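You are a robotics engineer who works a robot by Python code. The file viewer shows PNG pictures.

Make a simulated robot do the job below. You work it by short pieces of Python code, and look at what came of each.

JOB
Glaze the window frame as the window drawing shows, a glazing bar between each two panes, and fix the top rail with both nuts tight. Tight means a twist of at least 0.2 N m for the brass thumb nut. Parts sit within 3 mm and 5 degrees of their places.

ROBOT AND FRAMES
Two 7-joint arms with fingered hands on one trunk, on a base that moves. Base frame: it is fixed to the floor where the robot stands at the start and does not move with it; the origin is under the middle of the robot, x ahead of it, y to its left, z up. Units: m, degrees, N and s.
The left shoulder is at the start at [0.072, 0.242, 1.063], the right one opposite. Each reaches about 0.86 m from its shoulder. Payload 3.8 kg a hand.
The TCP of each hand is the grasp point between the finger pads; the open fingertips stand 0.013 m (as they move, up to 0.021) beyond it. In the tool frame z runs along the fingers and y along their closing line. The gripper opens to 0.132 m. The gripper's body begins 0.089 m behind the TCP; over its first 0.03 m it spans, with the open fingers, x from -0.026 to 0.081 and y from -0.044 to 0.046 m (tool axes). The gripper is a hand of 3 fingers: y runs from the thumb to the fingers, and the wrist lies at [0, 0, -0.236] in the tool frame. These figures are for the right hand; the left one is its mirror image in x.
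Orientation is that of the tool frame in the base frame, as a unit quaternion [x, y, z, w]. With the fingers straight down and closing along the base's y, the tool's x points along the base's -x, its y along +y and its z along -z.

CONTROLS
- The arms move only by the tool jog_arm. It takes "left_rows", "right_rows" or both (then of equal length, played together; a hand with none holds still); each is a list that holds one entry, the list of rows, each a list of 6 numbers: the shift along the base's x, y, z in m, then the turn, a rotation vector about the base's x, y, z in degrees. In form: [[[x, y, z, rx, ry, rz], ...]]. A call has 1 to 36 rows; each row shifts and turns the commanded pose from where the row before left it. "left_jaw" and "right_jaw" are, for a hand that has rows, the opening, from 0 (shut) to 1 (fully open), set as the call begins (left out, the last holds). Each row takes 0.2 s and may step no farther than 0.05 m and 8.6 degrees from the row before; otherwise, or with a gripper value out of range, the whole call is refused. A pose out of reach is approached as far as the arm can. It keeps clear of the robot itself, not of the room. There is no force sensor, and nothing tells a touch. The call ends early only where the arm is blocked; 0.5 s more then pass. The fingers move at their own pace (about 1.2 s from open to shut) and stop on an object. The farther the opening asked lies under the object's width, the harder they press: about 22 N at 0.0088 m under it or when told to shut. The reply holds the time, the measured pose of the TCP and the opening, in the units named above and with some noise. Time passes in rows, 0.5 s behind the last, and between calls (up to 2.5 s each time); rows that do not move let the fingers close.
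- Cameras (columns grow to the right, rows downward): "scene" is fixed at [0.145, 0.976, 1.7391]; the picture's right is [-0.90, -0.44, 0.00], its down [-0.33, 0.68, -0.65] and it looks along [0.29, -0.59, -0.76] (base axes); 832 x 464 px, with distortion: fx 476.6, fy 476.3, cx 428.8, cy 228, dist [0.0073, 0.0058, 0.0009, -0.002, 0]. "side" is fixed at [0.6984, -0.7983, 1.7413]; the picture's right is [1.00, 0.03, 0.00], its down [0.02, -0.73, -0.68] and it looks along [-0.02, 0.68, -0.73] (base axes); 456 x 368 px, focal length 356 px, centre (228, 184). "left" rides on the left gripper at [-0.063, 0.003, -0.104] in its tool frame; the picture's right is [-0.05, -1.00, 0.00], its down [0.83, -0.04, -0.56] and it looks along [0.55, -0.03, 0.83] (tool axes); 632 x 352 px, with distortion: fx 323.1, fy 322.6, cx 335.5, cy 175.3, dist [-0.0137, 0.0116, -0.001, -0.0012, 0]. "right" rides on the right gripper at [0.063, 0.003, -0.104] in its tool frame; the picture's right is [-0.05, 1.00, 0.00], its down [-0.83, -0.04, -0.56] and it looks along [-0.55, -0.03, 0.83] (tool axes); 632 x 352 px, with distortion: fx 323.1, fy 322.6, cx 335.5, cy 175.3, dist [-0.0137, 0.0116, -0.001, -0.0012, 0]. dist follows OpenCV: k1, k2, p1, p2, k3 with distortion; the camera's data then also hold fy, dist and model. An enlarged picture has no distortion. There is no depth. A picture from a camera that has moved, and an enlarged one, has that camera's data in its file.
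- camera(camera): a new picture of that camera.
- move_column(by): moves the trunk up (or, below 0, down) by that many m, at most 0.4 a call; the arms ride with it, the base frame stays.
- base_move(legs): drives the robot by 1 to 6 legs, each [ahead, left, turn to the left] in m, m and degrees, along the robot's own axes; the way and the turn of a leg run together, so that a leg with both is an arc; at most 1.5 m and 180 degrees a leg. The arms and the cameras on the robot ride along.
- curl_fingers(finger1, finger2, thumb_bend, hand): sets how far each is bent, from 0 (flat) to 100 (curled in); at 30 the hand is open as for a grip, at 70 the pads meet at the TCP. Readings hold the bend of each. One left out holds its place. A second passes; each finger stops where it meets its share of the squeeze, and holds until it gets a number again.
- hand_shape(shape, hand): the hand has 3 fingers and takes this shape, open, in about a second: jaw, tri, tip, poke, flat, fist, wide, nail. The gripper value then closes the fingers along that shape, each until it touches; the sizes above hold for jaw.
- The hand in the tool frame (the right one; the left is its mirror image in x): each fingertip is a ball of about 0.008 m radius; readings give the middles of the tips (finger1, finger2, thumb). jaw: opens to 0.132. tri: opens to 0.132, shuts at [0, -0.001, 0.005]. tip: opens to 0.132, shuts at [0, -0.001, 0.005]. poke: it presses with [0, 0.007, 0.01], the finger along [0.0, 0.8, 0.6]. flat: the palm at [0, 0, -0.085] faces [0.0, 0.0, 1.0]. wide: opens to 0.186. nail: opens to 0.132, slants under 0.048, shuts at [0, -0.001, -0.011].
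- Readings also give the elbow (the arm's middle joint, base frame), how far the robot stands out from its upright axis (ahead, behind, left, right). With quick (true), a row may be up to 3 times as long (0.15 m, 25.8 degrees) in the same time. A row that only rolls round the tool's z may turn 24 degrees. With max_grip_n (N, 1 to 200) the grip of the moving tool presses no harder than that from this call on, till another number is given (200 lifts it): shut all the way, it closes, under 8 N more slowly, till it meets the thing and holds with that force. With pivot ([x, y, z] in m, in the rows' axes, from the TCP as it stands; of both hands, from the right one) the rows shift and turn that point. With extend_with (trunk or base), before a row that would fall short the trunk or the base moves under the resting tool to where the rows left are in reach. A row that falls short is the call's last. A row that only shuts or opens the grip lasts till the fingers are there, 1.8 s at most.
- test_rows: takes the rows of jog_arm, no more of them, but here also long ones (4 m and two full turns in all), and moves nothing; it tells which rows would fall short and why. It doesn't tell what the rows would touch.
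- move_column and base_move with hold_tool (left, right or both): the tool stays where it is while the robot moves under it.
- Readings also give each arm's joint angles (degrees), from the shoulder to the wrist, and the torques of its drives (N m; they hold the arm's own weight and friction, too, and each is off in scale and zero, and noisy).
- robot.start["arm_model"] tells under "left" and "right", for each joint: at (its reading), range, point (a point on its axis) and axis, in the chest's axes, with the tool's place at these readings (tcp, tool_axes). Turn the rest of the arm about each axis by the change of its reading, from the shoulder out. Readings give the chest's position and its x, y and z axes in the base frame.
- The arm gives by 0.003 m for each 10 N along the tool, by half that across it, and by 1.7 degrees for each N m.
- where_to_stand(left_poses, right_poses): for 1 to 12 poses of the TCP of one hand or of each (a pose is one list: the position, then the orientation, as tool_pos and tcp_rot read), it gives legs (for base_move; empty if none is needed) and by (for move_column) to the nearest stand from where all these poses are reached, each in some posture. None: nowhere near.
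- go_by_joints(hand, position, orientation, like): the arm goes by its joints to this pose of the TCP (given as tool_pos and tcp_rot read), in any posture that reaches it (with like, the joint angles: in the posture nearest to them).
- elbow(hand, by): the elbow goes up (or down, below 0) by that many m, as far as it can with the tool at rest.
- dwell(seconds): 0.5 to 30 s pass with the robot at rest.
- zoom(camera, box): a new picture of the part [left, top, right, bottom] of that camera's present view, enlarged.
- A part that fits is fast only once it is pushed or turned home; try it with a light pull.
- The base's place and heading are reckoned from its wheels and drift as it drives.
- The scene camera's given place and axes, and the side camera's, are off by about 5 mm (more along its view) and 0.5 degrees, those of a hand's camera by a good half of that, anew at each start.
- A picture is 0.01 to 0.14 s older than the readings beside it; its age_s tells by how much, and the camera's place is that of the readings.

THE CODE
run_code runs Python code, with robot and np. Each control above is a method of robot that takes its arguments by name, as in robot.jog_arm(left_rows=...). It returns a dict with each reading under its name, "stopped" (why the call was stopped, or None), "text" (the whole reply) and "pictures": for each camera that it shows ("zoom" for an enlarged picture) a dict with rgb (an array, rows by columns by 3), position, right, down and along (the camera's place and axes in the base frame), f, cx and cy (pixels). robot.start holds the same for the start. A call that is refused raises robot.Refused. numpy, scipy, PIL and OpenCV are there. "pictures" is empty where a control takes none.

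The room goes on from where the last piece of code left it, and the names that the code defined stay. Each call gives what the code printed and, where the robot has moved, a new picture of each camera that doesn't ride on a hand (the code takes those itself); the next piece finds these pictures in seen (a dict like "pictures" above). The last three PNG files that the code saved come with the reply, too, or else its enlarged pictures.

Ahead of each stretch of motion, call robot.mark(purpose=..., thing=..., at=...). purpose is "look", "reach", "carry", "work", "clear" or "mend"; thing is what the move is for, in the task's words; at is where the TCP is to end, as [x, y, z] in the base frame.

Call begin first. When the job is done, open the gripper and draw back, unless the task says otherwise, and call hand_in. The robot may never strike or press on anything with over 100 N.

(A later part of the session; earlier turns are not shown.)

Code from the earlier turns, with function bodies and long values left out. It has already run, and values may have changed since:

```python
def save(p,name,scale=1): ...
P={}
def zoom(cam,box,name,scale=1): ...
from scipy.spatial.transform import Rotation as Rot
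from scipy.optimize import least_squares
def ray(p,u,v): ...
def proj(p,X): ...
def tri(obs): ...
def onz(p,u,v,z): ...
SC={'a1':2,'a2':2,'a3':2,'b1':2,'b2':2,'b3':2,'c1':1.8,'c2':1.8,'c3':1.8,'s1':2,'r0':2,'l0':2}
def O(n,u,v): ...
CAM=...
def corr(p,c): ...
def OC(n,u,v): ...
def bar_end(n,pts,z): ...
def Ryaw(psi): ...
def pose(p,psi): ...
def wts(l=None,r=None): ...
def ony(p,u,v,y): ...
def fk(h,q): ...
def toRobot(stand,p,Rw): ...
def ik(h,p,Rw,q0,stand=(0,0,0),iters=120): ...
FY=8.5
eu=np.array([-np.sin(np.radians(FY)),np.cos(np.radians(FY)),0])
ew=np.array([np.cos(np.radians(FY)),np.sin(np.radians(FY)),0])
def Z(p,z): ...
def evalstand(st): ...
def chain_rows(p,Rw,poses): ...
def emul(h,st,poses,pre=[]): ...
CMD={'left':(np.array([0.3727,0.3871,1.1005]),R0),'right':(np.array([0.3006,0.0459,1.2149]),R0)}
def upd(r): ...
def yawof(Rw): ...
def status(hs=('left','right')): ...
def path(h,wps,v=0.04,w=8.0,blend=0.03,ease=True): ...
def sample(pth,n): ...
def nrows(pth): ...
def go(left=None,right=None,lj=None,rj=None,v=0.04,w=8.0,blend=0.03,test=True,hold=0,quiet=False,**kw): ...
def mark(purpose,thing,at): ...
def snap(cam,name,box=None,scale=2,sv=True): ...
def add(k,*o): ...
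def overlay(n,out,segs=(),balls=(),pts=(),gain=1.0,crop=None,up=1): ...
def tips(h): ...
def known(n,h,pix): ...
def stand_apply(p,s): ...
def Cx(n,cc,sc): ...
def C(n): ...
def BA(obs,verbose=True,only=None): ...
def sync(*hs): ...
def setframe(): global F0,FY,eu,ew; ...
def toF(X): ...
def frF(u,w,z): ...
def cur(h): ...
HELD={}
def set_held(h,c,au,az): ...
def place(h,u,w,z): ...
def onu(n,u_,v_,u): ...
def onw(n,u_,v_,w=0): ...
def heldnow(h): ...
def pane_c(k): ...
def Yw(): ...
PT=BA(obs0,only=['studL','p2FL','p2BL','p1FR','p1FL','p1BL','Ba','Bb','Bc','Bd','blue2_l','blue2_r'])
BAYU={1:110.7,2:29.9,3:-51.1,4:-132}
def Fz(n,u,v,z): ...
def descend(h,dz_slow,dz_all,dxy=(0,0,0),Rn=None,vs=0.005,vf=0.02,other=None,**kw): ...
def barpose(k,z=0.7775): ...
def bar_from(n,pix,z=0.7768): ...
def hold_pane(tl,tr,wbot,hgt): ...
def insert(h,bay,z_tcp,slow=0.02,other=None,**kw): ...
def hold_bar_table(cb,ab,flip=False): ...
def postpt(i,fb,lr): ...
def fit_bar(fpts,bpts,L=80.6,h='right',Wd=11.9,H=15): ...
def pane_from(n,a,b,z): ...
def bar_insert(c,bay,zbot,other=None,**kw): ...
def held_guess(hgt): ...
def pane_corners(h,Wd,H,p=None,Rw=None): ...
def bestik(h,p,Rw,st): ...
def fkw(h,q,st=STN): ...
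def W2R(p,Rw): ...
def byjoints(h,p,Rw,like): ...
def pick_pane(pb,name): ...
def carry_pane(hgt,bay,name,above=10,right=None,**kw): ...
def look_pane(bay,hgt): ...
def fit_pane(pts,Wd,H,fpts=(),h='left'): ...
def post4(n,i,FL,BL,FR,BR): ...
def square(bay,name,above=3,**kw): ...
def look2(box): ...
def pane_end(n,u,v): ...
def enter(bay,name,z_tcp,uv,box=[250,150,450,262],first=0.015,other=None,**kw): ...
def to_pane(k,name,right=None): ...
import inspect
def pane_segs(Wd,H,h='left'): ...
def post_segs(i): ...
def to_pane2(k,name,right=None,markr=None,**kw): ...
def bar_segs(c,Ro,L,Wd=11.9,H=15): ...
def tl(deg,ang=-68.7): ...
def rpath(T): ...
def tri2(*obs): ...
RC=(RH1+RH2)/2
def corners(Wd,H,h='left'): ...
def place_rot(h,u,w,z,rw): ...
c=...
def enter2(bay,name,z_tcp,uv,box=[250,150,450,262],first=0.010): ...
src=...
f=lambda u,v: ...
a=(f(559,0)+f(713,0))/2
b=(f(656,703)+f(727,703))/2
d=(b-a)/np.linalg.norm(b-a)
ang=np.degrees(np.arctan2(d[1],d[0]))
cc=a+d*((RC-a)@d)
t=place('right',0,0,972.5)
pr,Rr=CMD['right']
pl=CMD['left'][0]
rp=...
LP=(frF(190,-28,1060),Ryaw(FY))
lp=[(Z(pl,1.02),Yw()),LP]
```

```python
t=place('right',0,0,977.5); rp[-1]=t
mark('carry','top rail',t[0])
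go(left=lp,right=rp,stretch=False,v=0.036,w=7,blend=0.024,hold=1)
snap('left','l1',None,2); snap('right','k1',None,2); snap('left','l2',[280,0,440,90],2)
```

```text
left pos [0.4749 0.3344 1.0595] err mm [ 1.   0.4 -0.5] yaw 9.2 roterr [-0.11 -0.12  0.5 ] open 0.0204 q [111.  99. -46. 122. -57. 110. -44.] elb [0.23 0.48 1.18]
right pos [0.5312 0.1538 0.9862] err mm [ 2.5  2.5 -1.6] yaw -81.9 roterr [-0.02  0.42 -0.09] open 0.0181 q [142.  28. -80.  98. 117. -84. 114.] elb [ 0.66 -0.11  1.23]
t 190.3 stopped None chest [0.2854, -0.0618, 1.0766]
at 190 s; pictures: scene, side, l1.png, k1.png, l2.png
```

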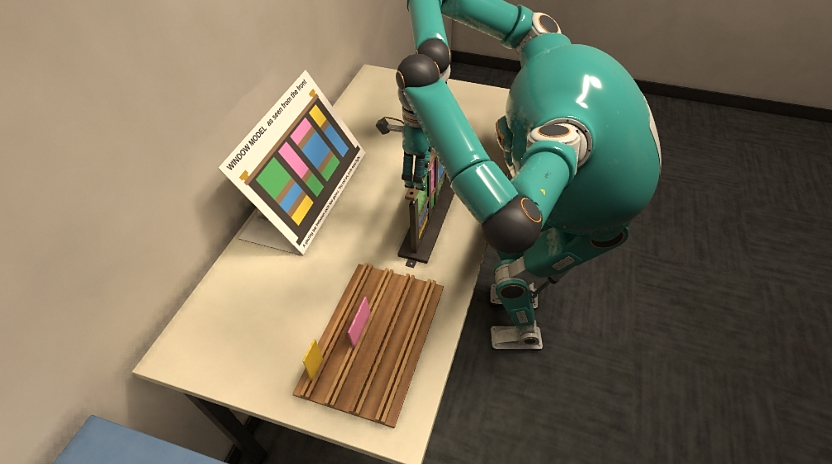

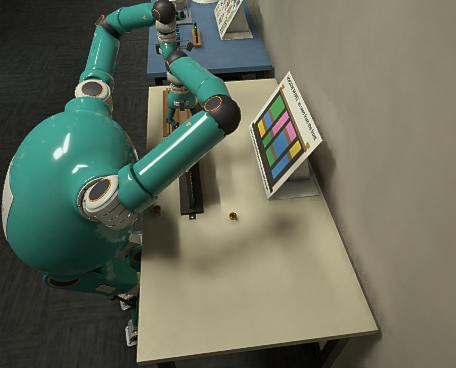

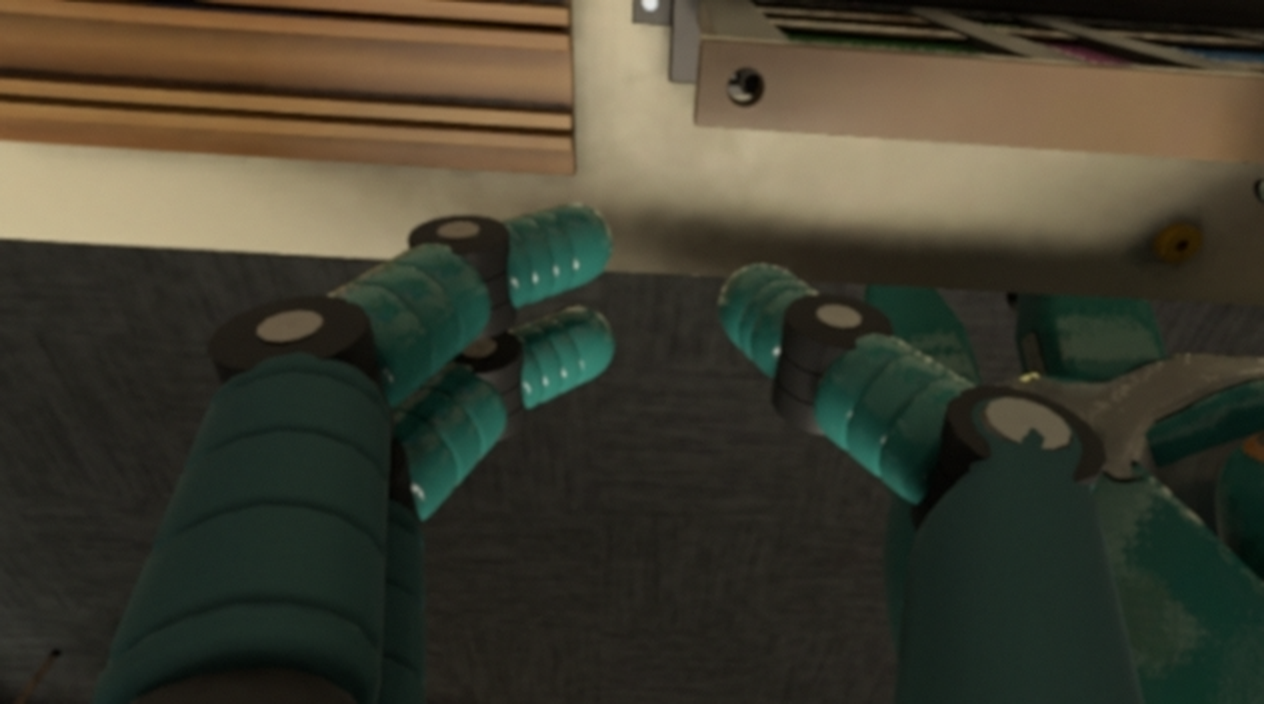

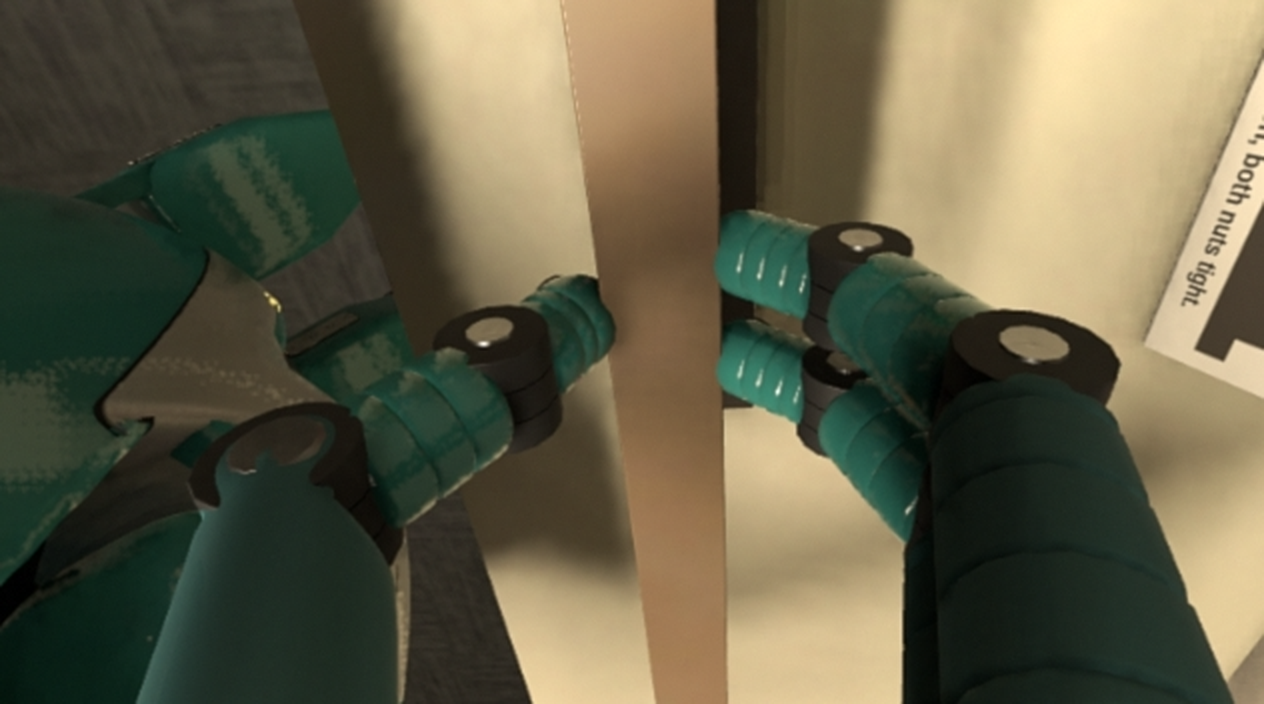

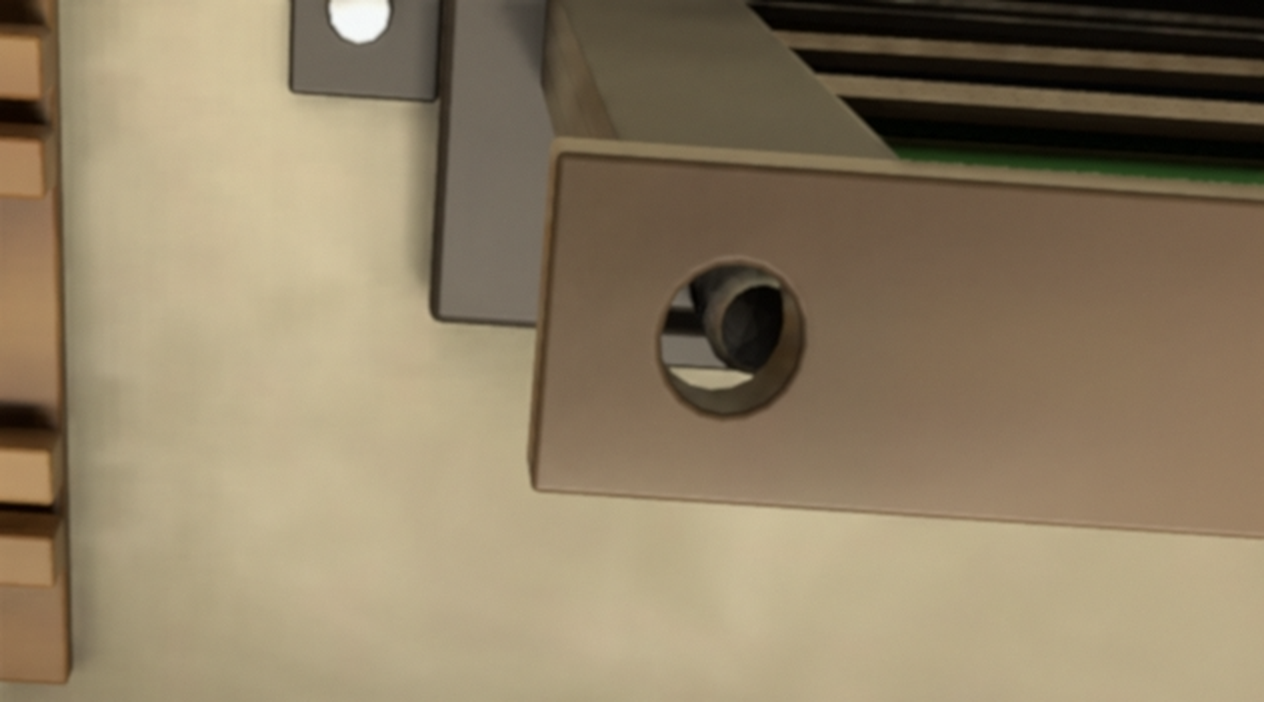

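```python
snap('scene','s1',[385,160,445,220],2); snap('side','s2',[160,140,220,200],2); snap('right','k2',[300,0,460,215],2.2)
```

```text
at 190 s; pictures: s1.png, s2.png, k2.png
```

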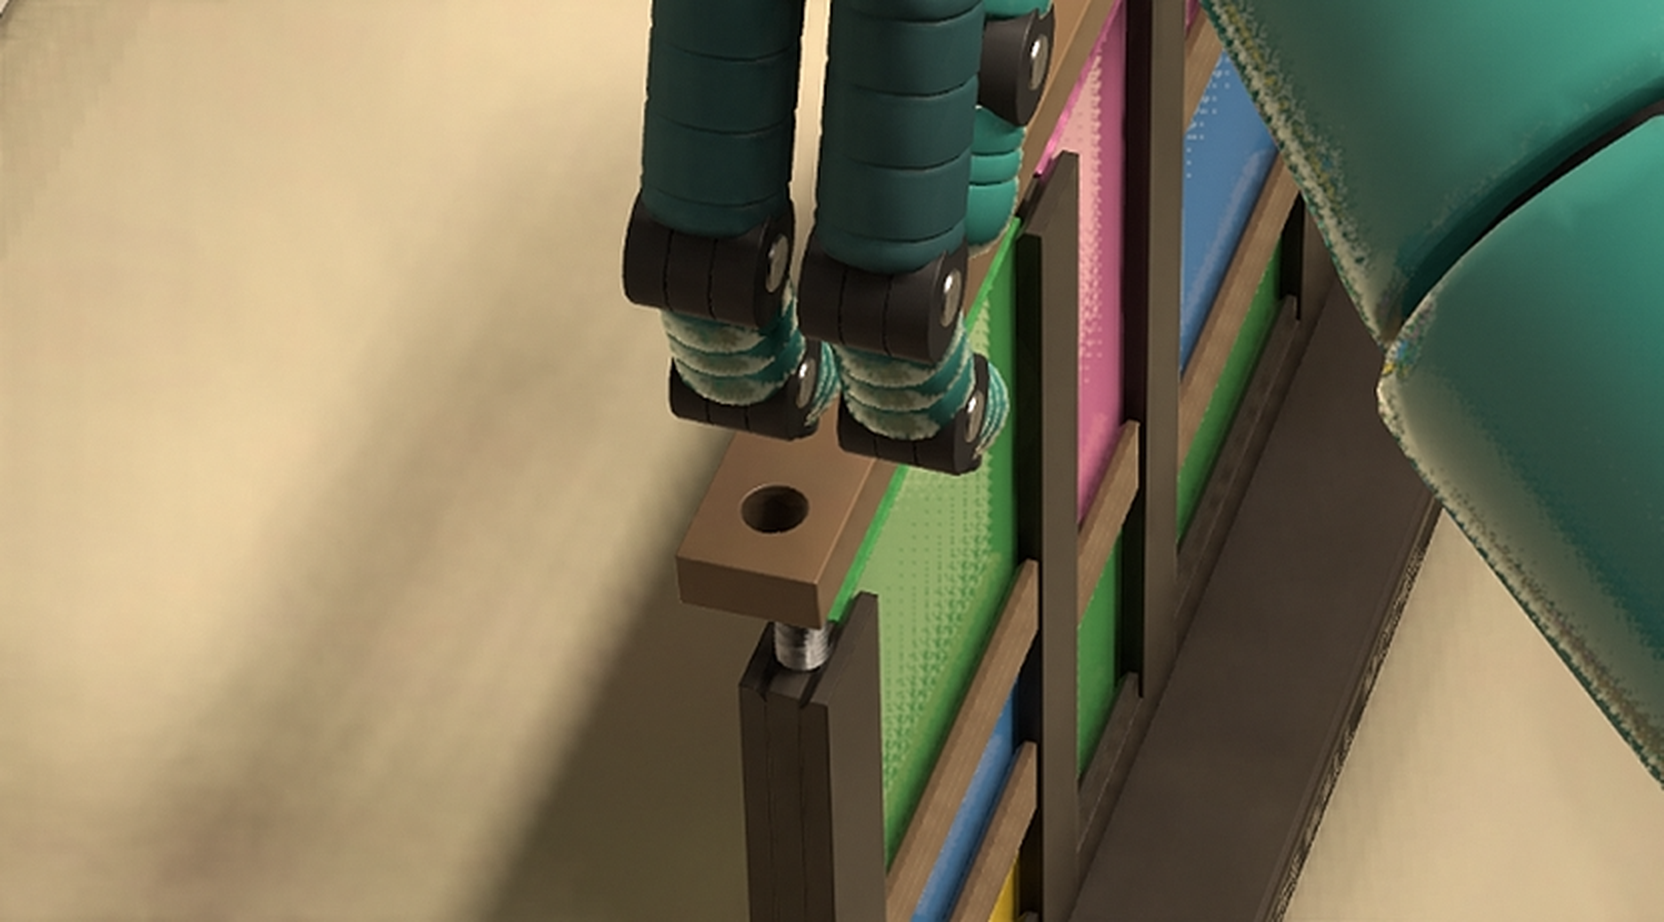

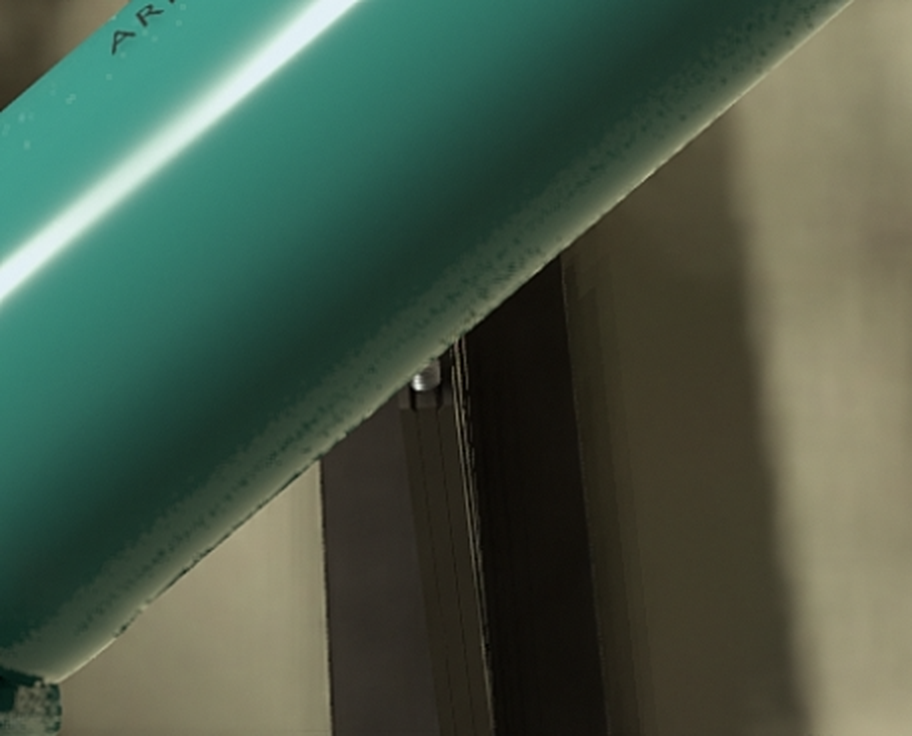

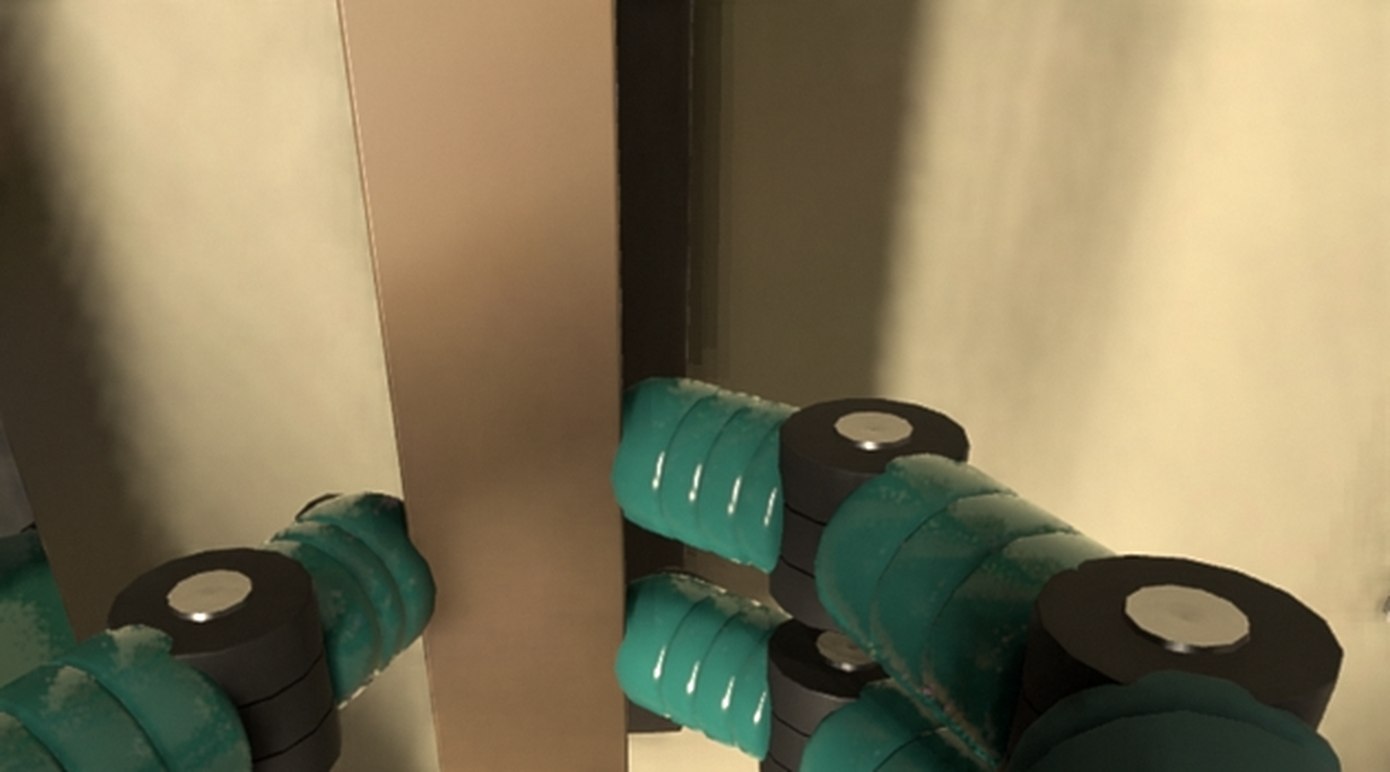

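```python
snap('scene','s3',[410,105,470,170],2); snap('left','l3',[472,0,632,100],2)
print([k for k in PT])
```

```text
['nutA', 'nutB', 'studL', 'studR', 'screwL', 'screwR', 'baseLF', 'baseLB', 'baseRF', 'railfar', 'railnear', 'rackRF', 'rackLF', 'rackLB', 'tabFR', 'p2', 'p3', 'p4', 'S1a', 'S1b', 'L1a', 'L1b', 'pink4_r', 'pink4_l', 'blue4_r', 'blue4_l', 'yel4_r', 'yel4_l', 'green3_r', 'green3_l', 'pink3_r', 'pink3_l', 'blue3_r', 'blue3_l', 'yel2_r', 'yel2_l', 'blue2_r', 'blue2_l', 'green2_r', 'green2_l', 'pink1_r', 'pink1_l', 'green1_r', 'green1_l', 'yel1_r', 'yel1_l', 'L3a', 'L3b', 'L3c', 'L3d', 'tabNR', 'M3a', 'M3b', 'M3c', 'M3d', 'M3e', 'p2FL', 'p2FR', 'p2BL', 'p2BR', 'L2a', 'L2b', 'L2c', 'L2d', 'S2a', 'S2b', 'S2c', 'S2d', 'Y_tl', 'Y_bl', 'Y_tr', 'p1FR', 'p1FL', 'p1BL', 'Ba', 'Bb', 'Bc', 'Bd']
at 190 s; pictures: s3.png, l3.png
```

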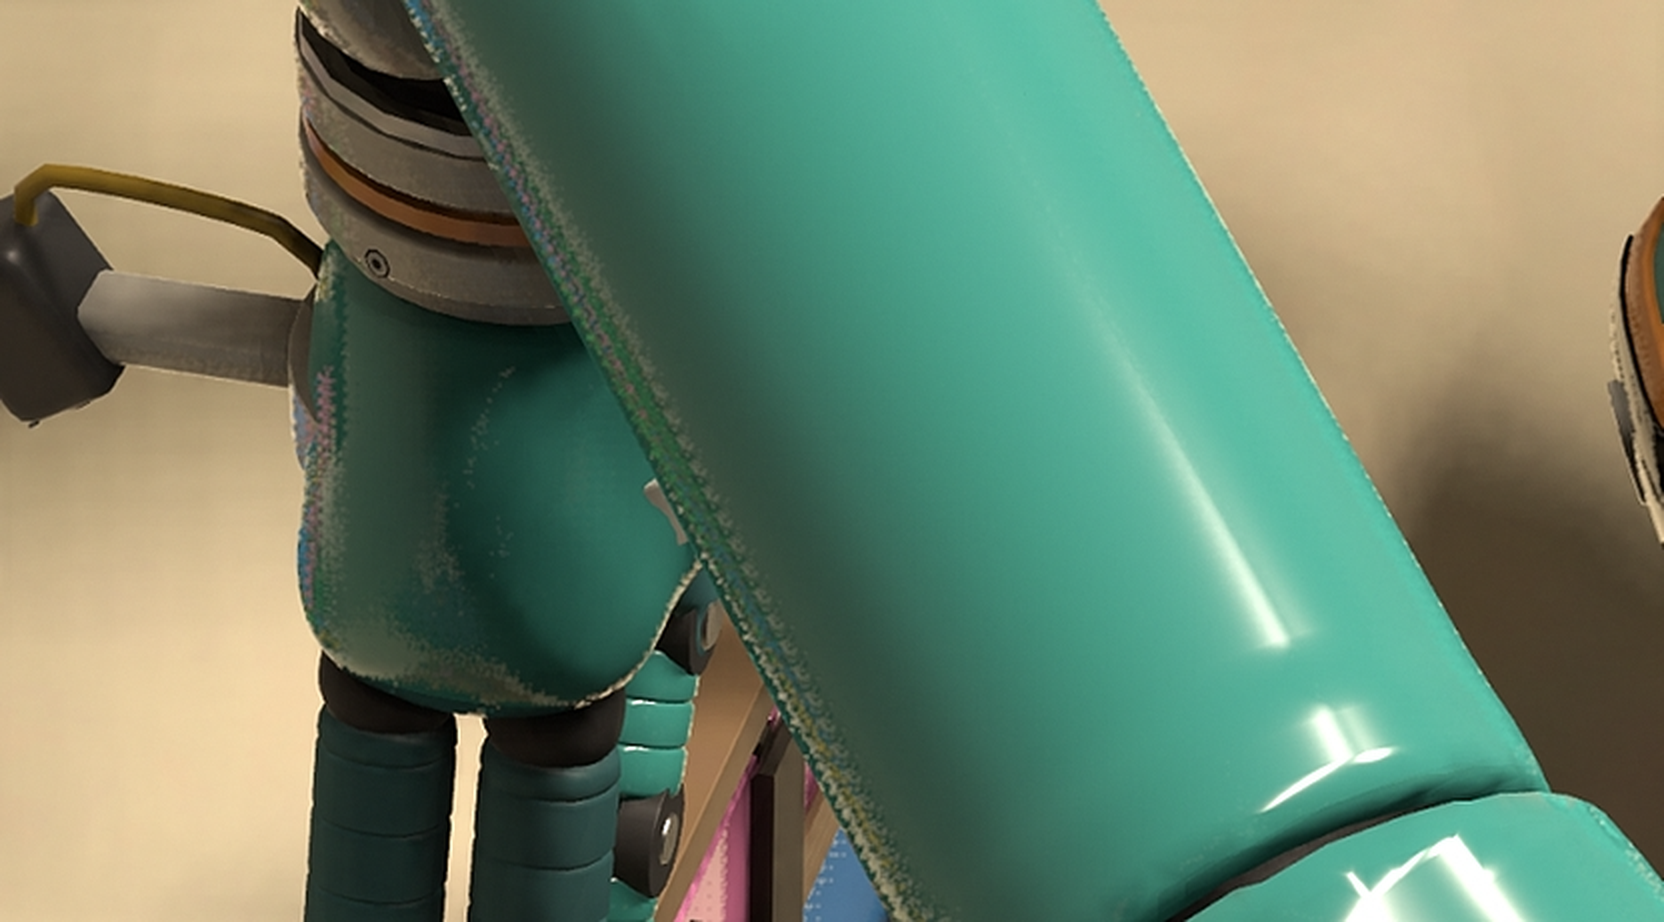

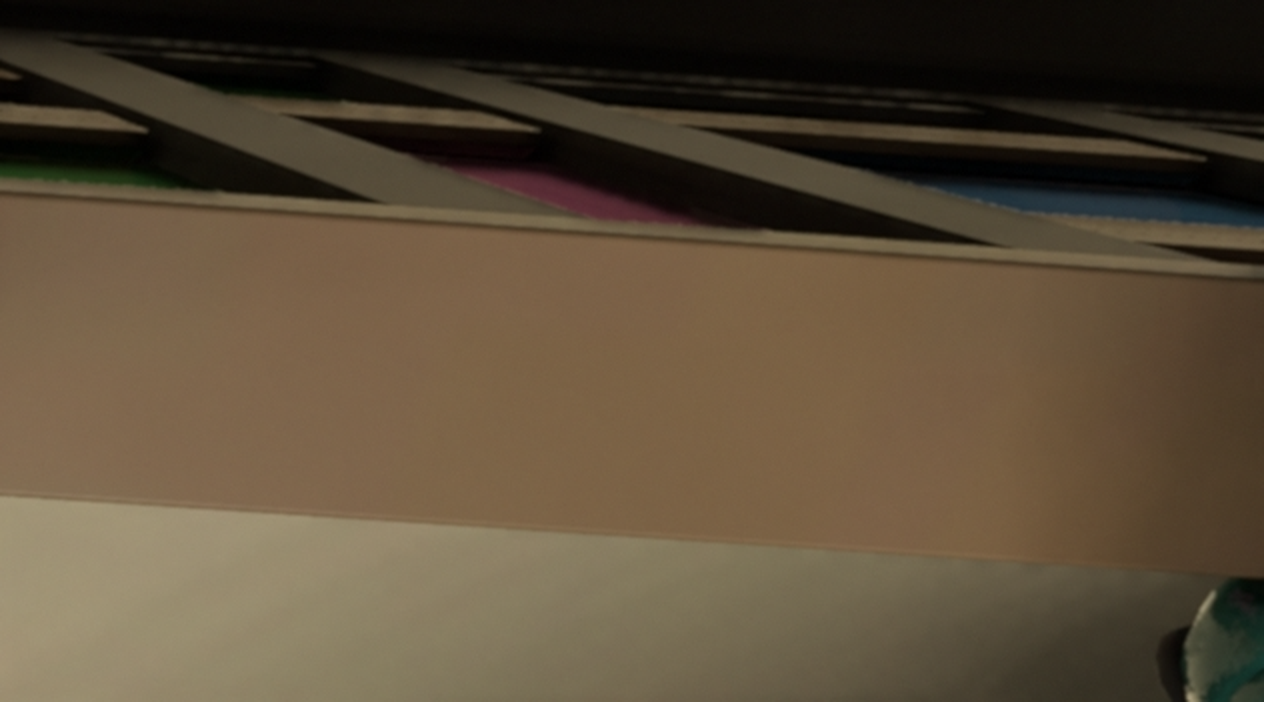

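```python
for k in ['baseLF','baseLB','baseRF','screwL','screwR','studL','studR','nutA','nutB','tabFR','tabNR']: print(k,toF(PT[k]).round(1))
RF=lambda: Rot.from_matrix(np.stack([ew,eu,[0,0,1]],1))
RW,RL,RT=21.3,179.5,10.0
def fit_rail(rpts,rlines,fpts,flines=()):
    c0,R0_=heldnow('right'); c0=c0+R0_.apply([0,0,0.010]); rv0=(RF().inv()*R0_).as_rotvec()
    idx={'left':6,'right':12,'scene':18,'side':24}
    def res(x):
        Ro=RF()*Rot.from_rotvec(x[3:6]); c=c0+x[:3]; r=[]
        L=lambda m:c+Ro.apply(np.array([m[1],m[0],m[2]])/1000)
        def cam(n): i=idx[CAM[n]]; return corr(C(n),x[i:i+6])
        def pt(n,u,v,X,s):
            p=cam(n); return list((proj(p,X)[0]-np.array([u,v])/SC[n])/p['f']*np.linalg.norm(X-p['position'])/s)
        def ln(n,u,v,A,B,s):
            p=cam(n); o,d=ray(p,u/SC[n],v/SC[n]); nn=np.cross(d,B-A); nn/=np.linalg.norm(nn); return [(A-o)@nn/s]
        for n,u,v,m in rpts: r+=pt(n,u,v,L(m),0.0002)
        for n,u,v,(w,z) in rlines: r+=ln(n,u,v,L((0,w,z)),L((100,w,z)),0.00015)
        for n,u,v,X,s in fpts: r+=pt(n,u,v,X,s/1000)
        for n,u,v,A,B,s in flines: r+=ln(n,u,v,A,B,s/1000)
        pri=[x[6:9]/0.0015,x[9:12]/np.radians(0.25),x[12:15]/0.0015,x[15:18]/np.radians(0.25),x[18:21]/0.0005,x[21:24]/np.radians(0.02),x[24:27]/0.0005,x[27:30]/np.radians(0.02),x[:3]/0.005,(x[3:6]-rv0)/np.radians([1,2,1])]
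        return np.r_[r,np.concatenate(pri)]
    x0=np.zeros(30); x0[3:6]=rv0
    s=least_squares(res,x0,x_scale=0.001); x=s.x; cov=np.linalg.inv(s.jac.T@s.jac)
    Ro=RF()*Rot.from_rotvec(x[3:6]); c=c0+x[:3]
    print('rms',np.sqrt(np.mean(s.fun**2)).round(2),'res',s.fun[:-30].round(1))
    print('left corr',(x[6:9]*1000).round(1),np.degrees(x[9:12]).round(2),'right corr',(x[12:15]*1000).round(1),np.degrees(x[15:18]).round(2))
    print('rail top centre',toF(c).round(2),'rot(w,u,z)',np.degrees(x[3:6]).round(2),'+-',np.degrees(np.sqrt(np.diag(cov)[3:6])).round(2))
    for a in(1,-1): print('hole',a,'underside',toF(c+Ro.apply([0,a*0.1668,-0.010])).round(2))
    p,Rw=cur('right'); HELD['right']=(Rw.inv().apply(c+Ro.apply([0,0,-0.010])-p),Rw.inv()*Ro); return c,Ro
h=RW/2
rp_=[('s1',775,509,(166.8,0,0)),('s1',677,556,(RL,h,0)),('s1',818,584,(RL,-h,0)),('l2',731,338,(166.8,0,0)),('l2',557,152,(RL,h,0)),('l2',533,490,(RL,-h,0))]
rl_=[('l2',1264,200,(h,0)),('l2',1264,537,(-h,0)),('l3',0,194,(h,0)),('l3',1264,279,(h,0)),('l3',0,495,(-h,0)),('l3',1264,577,(-h,0)),('k1',563,0,(-h,0)),('k1',655,703,(-h,0)),('k1',717,0,(h,0)),('k1',728,703,(h,0))]
fp_=[('s1',740,684,postpt(1,'B','L'),0.3),('s1',828,704,postpt(1,'F','L'),0.3),('s1',877,595,postpt(1,'F','R'),0.3),('s1',1041,237,postpt(2,'F','L'),0.3),('s1',1078,153,postpt(2,'F','R'),0.3),
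     ('l2',764,328,PT['studL'],0.2),('l2',431,321,PT['baseLF'],0.5),('l2',360,12,PT['screwL'],0.6),('l1',1181,245,PT['nutA'],1.0),('l3',540,127,frF(10.8,5.95,855.3),0.8),('l3',1205,157,frF(-91.4,5.95,835.3),0.8)]
c,Ro=fit_rail(rp_,rl_,fp_)
```

```text
baseLF [188.2 -39.3 773.3]
baseLB [189.5  39.2 773.7]
baseRF [-188.1  -38.5  772.8]
screwL [201.5   0.8 764.4]
screwR [-201.7   -0.   765.5]
studL [166.9   0.2 969.3]
studR [-166.9    0.1  969.3]
nutA [-155.8 -120.   775.6]
nutB [-221.   138.4  775.7]
tabFR [-648.6  477.9  759.5]
tabNR [-649.5 -168.3  757.4]
rms 0.63 res [-0.2  0.1 -0.3  0.2 -1.3 -0.1 -0.   0.6  0.6  1.  -0.1 -0.4 -1.3  0.   0.4 -0.4  0.8  0.4 -0.1 -0.  -0.1  0.1  0.1  0.7 -0.1  0.7  0.8 -0.5  0.7
 -0.9  1.1 -0.2 -0.5 -1.5  0.7  1.2 -1.2 -1.8  0.2  0.4  0.6  0.8 -0.1  0.1]
left corr [ 1.4 -1.4  0.9] [0.23 0.   0.22] right corr [-1.8  0.2 -0.1] [-0.01 -0.03 -0.12]
rail top centre [  4.32   1.66 988.18] rot(w,u,z) [-1.06  2.17 -0.13] +- [0.3  0.89 0.1 ]
hole 1 underside [170.91   1.61 975.09]
hole -1 underside [-162.63    0.96  981.3 ]
at 190 s; pictures: none, as the robot has not moved
```

```python
def place_r(u,w,z,pitch=0,roll=0,yaw=0):
    Rf=RF()*Rot.from_rotvec(np.radians([pitch,roll,yaw])); o,Ro=HELD['right']; Rw=Rf*Ro.inv()
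    return frF(u,w,z)-Rw.apply(o),Rw
CMD['right']=cur('right'); t=place_r(0,0.1,974,-0.8,0.4); print(toF(t[0])-toF(CMD['right'][0]))
mark('carry','top rail',t[0]); go(right=[t],v=0.003,w=1)
snap('left','l1',None,2,sv=False); snap('right','k1',None,2,sv=False)
snap('left','l2',[280,0,440,90],2); snap('left','l3',[472,0,632,100],2); snap('scene','s1',[385,160,445,220],2)
```

```text
[-4.1756 -1.4297 -4.1931]
right pos [0.5302 0.1488 0.9818] err mm [-0.2 -0.7 -0.2] yaw -81.9 roterr [ 0.4  -0.01 -0.14] open 0.0181 q [143.  29. -80. 101. 115. -84. 116.] elb [ 0.66 -0.12  1.24]
t 191.3 stopped None chest [0.2855, -0.0619, 1.0766]
at 191 s; pictures: scene, side, l2.png, l3.png, s1.png
```

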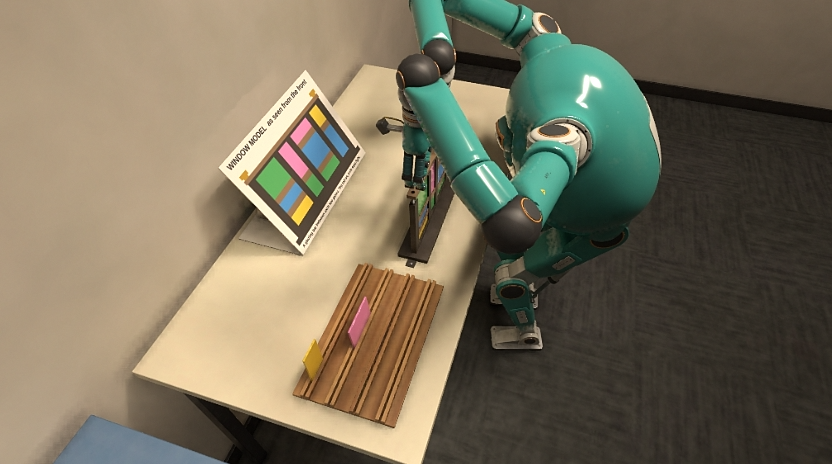

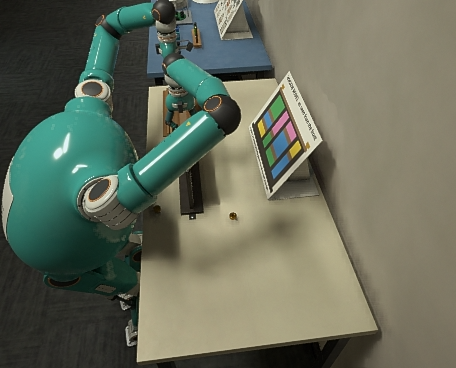

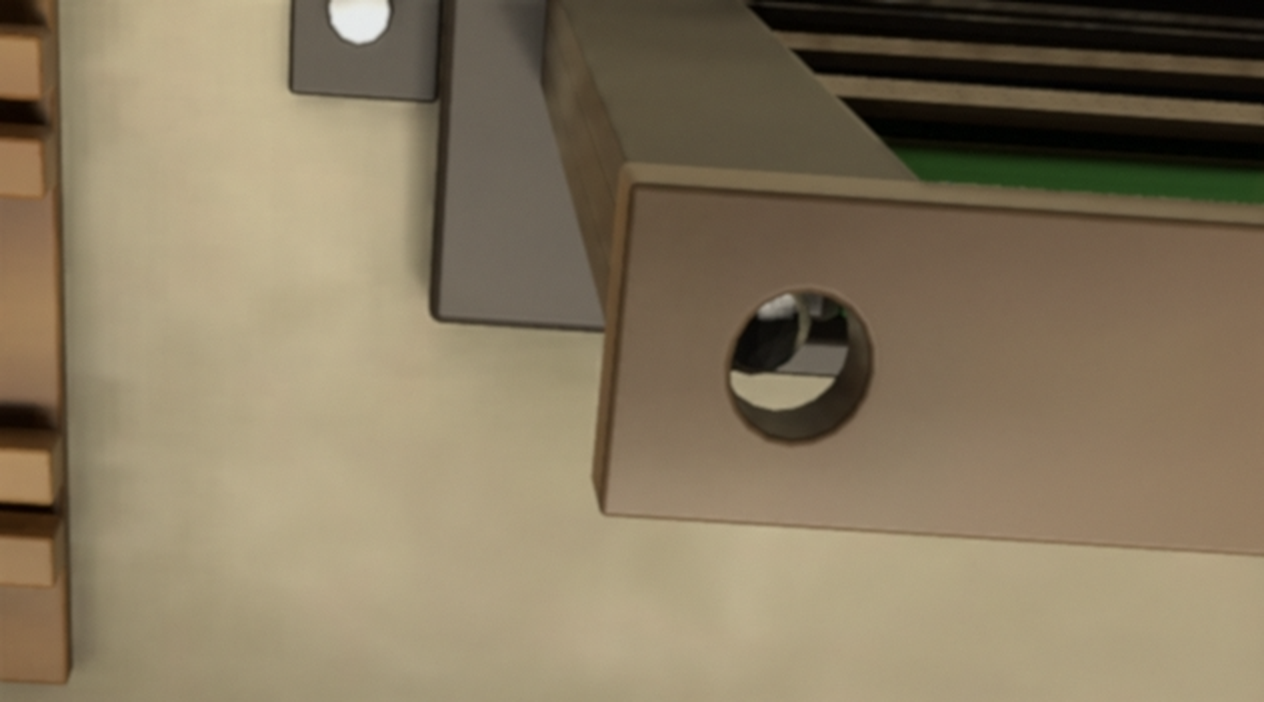

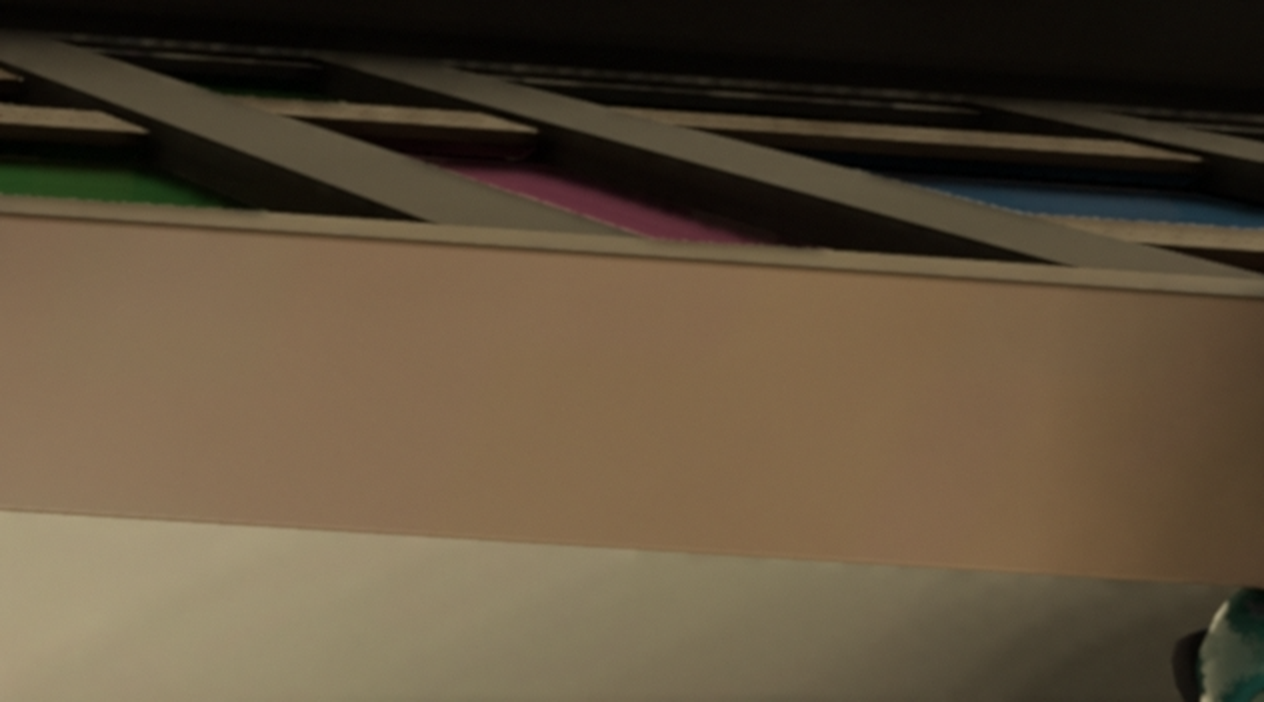

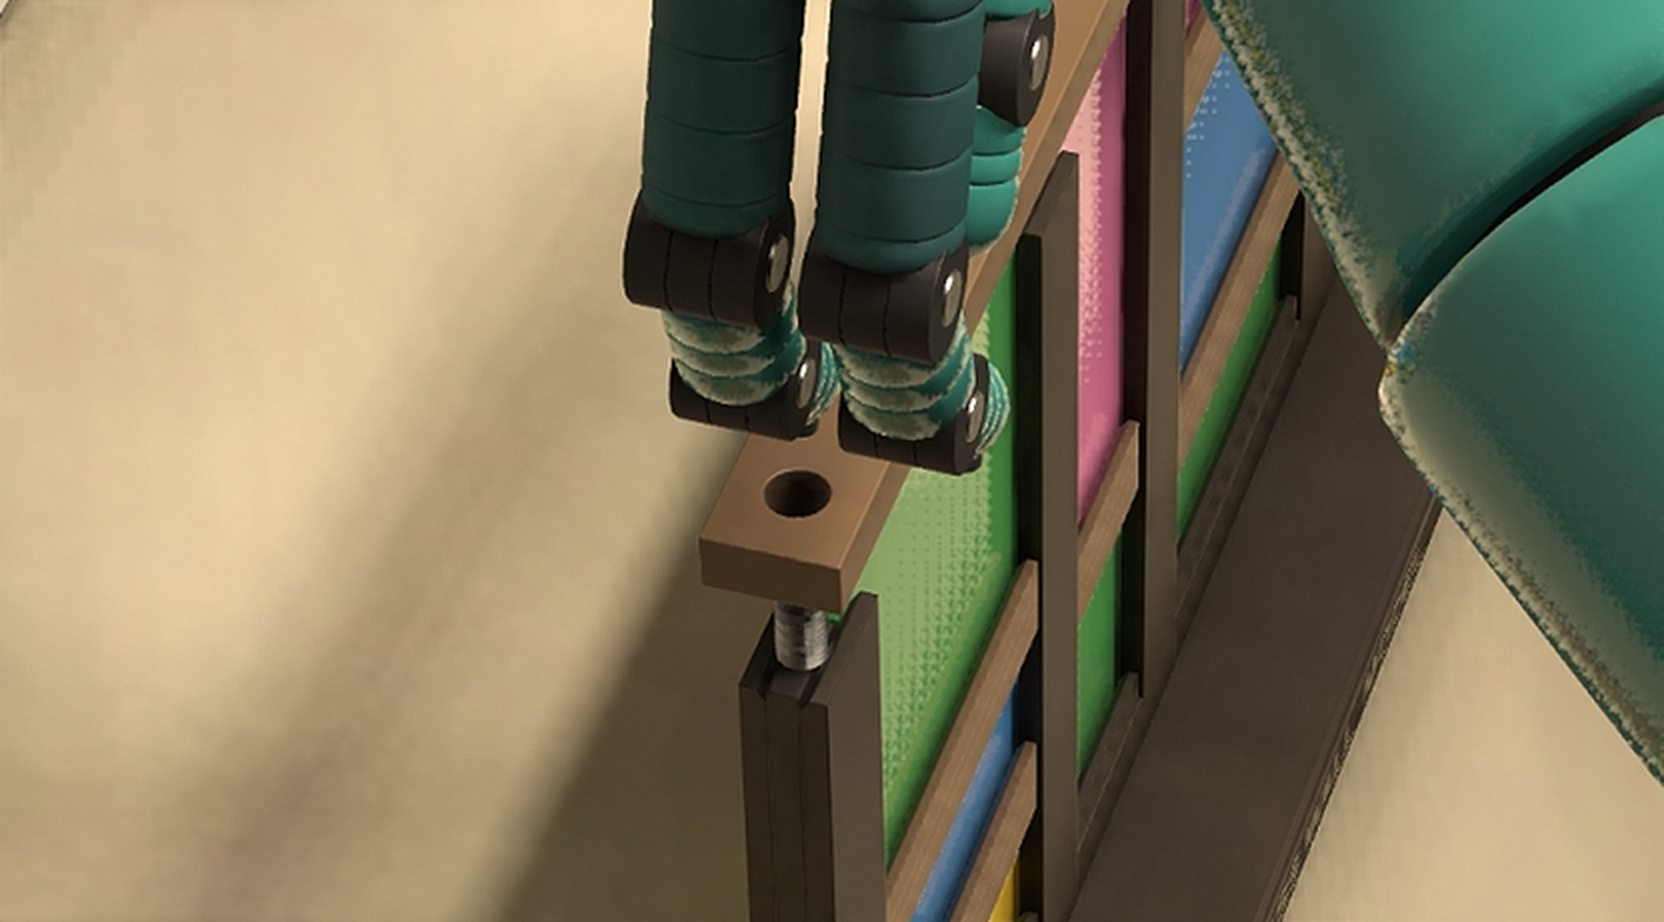

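```python
rp_=[('s1',798,493,(166.8,0,0)),('s1',699,540,(RL,h,0)),('s1',839,569,(RL,-h,0)),('l2',800,366,(166.8,0,0)),('l2',632,182,(RL,h,0)),('l2',602,513,(RL,-h,0))]
rl_=[('l2',1264,226,(h,0)),('l2',1264,555,(-h,0)),('l3',0,214,(h,0)),('l3',1264,297,(h,0)),('l3',0,510,(-h,0)),('l3',1264,587,(-h,0)),('k1',563,0,(-h,0)),('k1',655,703,(-h,0)),('k1',717,0,(h,0)),('k1',728,703,(h,0))]
fp_=[('s1',740,684,postpt(1,'B','L'),0.3),('s1',828,704,postpt(1,'F','L'),0.3),('s1',877,595,postpt(1,'F','R'),0.3),('s1',1041,237,postpt(2,'F','L'),0.3),('s1',1078,153,postpt(2,'F','R'),0.3),
     ('l2',760,328,PT['studL'],0.2),('l2',431,321,PT['baseLF'],0.5),('l2',360,12,PT['screwL'],0.6),('l1',1181,245,PT['nutA'],1.0),('l3',538,127,frF(10.8,5.95,855.3),0.8),('l3',1202,157,frF(-91.4,5.95,835.3),0.8)]
c,Ro=fit_rail(rp_,rl_,fp_)
save(P['k1'],'k1.png',2); snap('side','s2',[160,140,220,200],2)
```

```text
rms 0.56 res [-0.8  0.7  0.2 -0.1 -0.4 -0.7 -0.2  0.   0.2  1.3  0.2 -0.2 -0.5  0.6 -0.2 -0.6  1.   0.1 -0.1 -0.2  0.   0.2 -0.1  0.8 -0.3  0.8  0.6 -0.4  0.5
 -0.9  0.8 -0.1 -0.  -1.   0.6  1.3 -1.4 -1.7  0.1  0.2  0.6  0.8  0.1 -0. ]
left corr [ 1.6 -1.4  0.6] [ 0.21 -0.04  0.25] right corr [ 0.1  0.4 -0.6] [-0.05  0.05 -0.07]
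rail top centre [ -1.05   0.02 984.93] rot(w,u,z) [-0.46  1.84 -0.13] +- [0.3  0.87 0.1 ]
hole 1 underside [165.67   0.05 973.58]
hole -1 underside [-167.92   -0.65  976.28]
at 191 s; pictures: k1.png, s2.png
```

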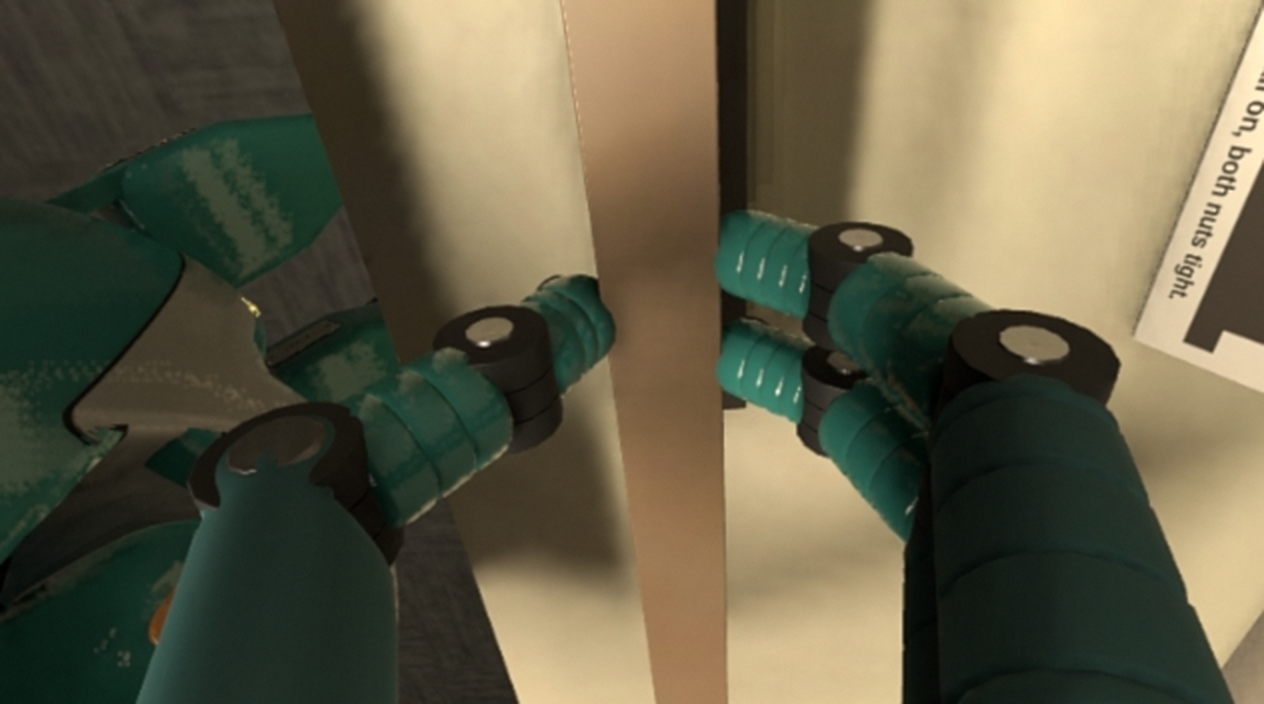

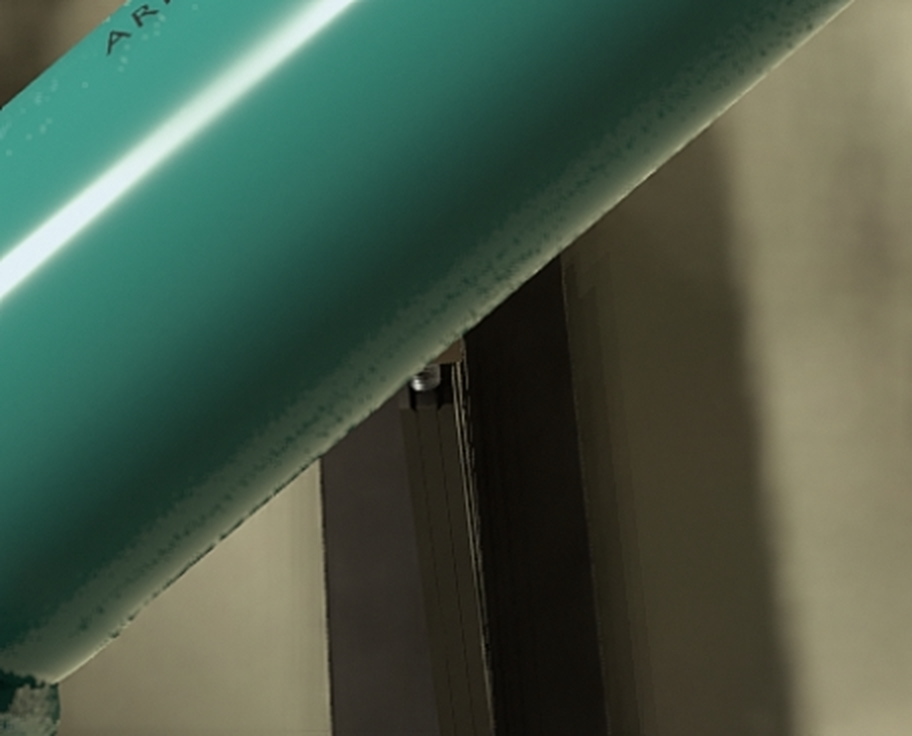

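```python
snap('side','s2',[178,158,204,179],2.5,sv=False)
def rail_segs(c,Ro):
    L=lambda m:c+Ro.apply(np.array([m[1],m[0],m[2]])/1000); S=[]
    for z in(0,-10):
        S+=[(L((RL,h,z)),L((-RL,h,z))),(L((RL,-h,z)),L((-RL,-h,z))),(L((RL,h,z)),L((RL,-h,z))),(L((-RL,h,z)),L((-RL,-h,z)))]
    return S
overlay('s2','o1.png',gain=1.8)
overlay('s2','o2.png',rail_segs(c,Ro)+post_segs(5),gain=1.8)
```

```text
at 191 s; pictures: o1.png, o2.png
```

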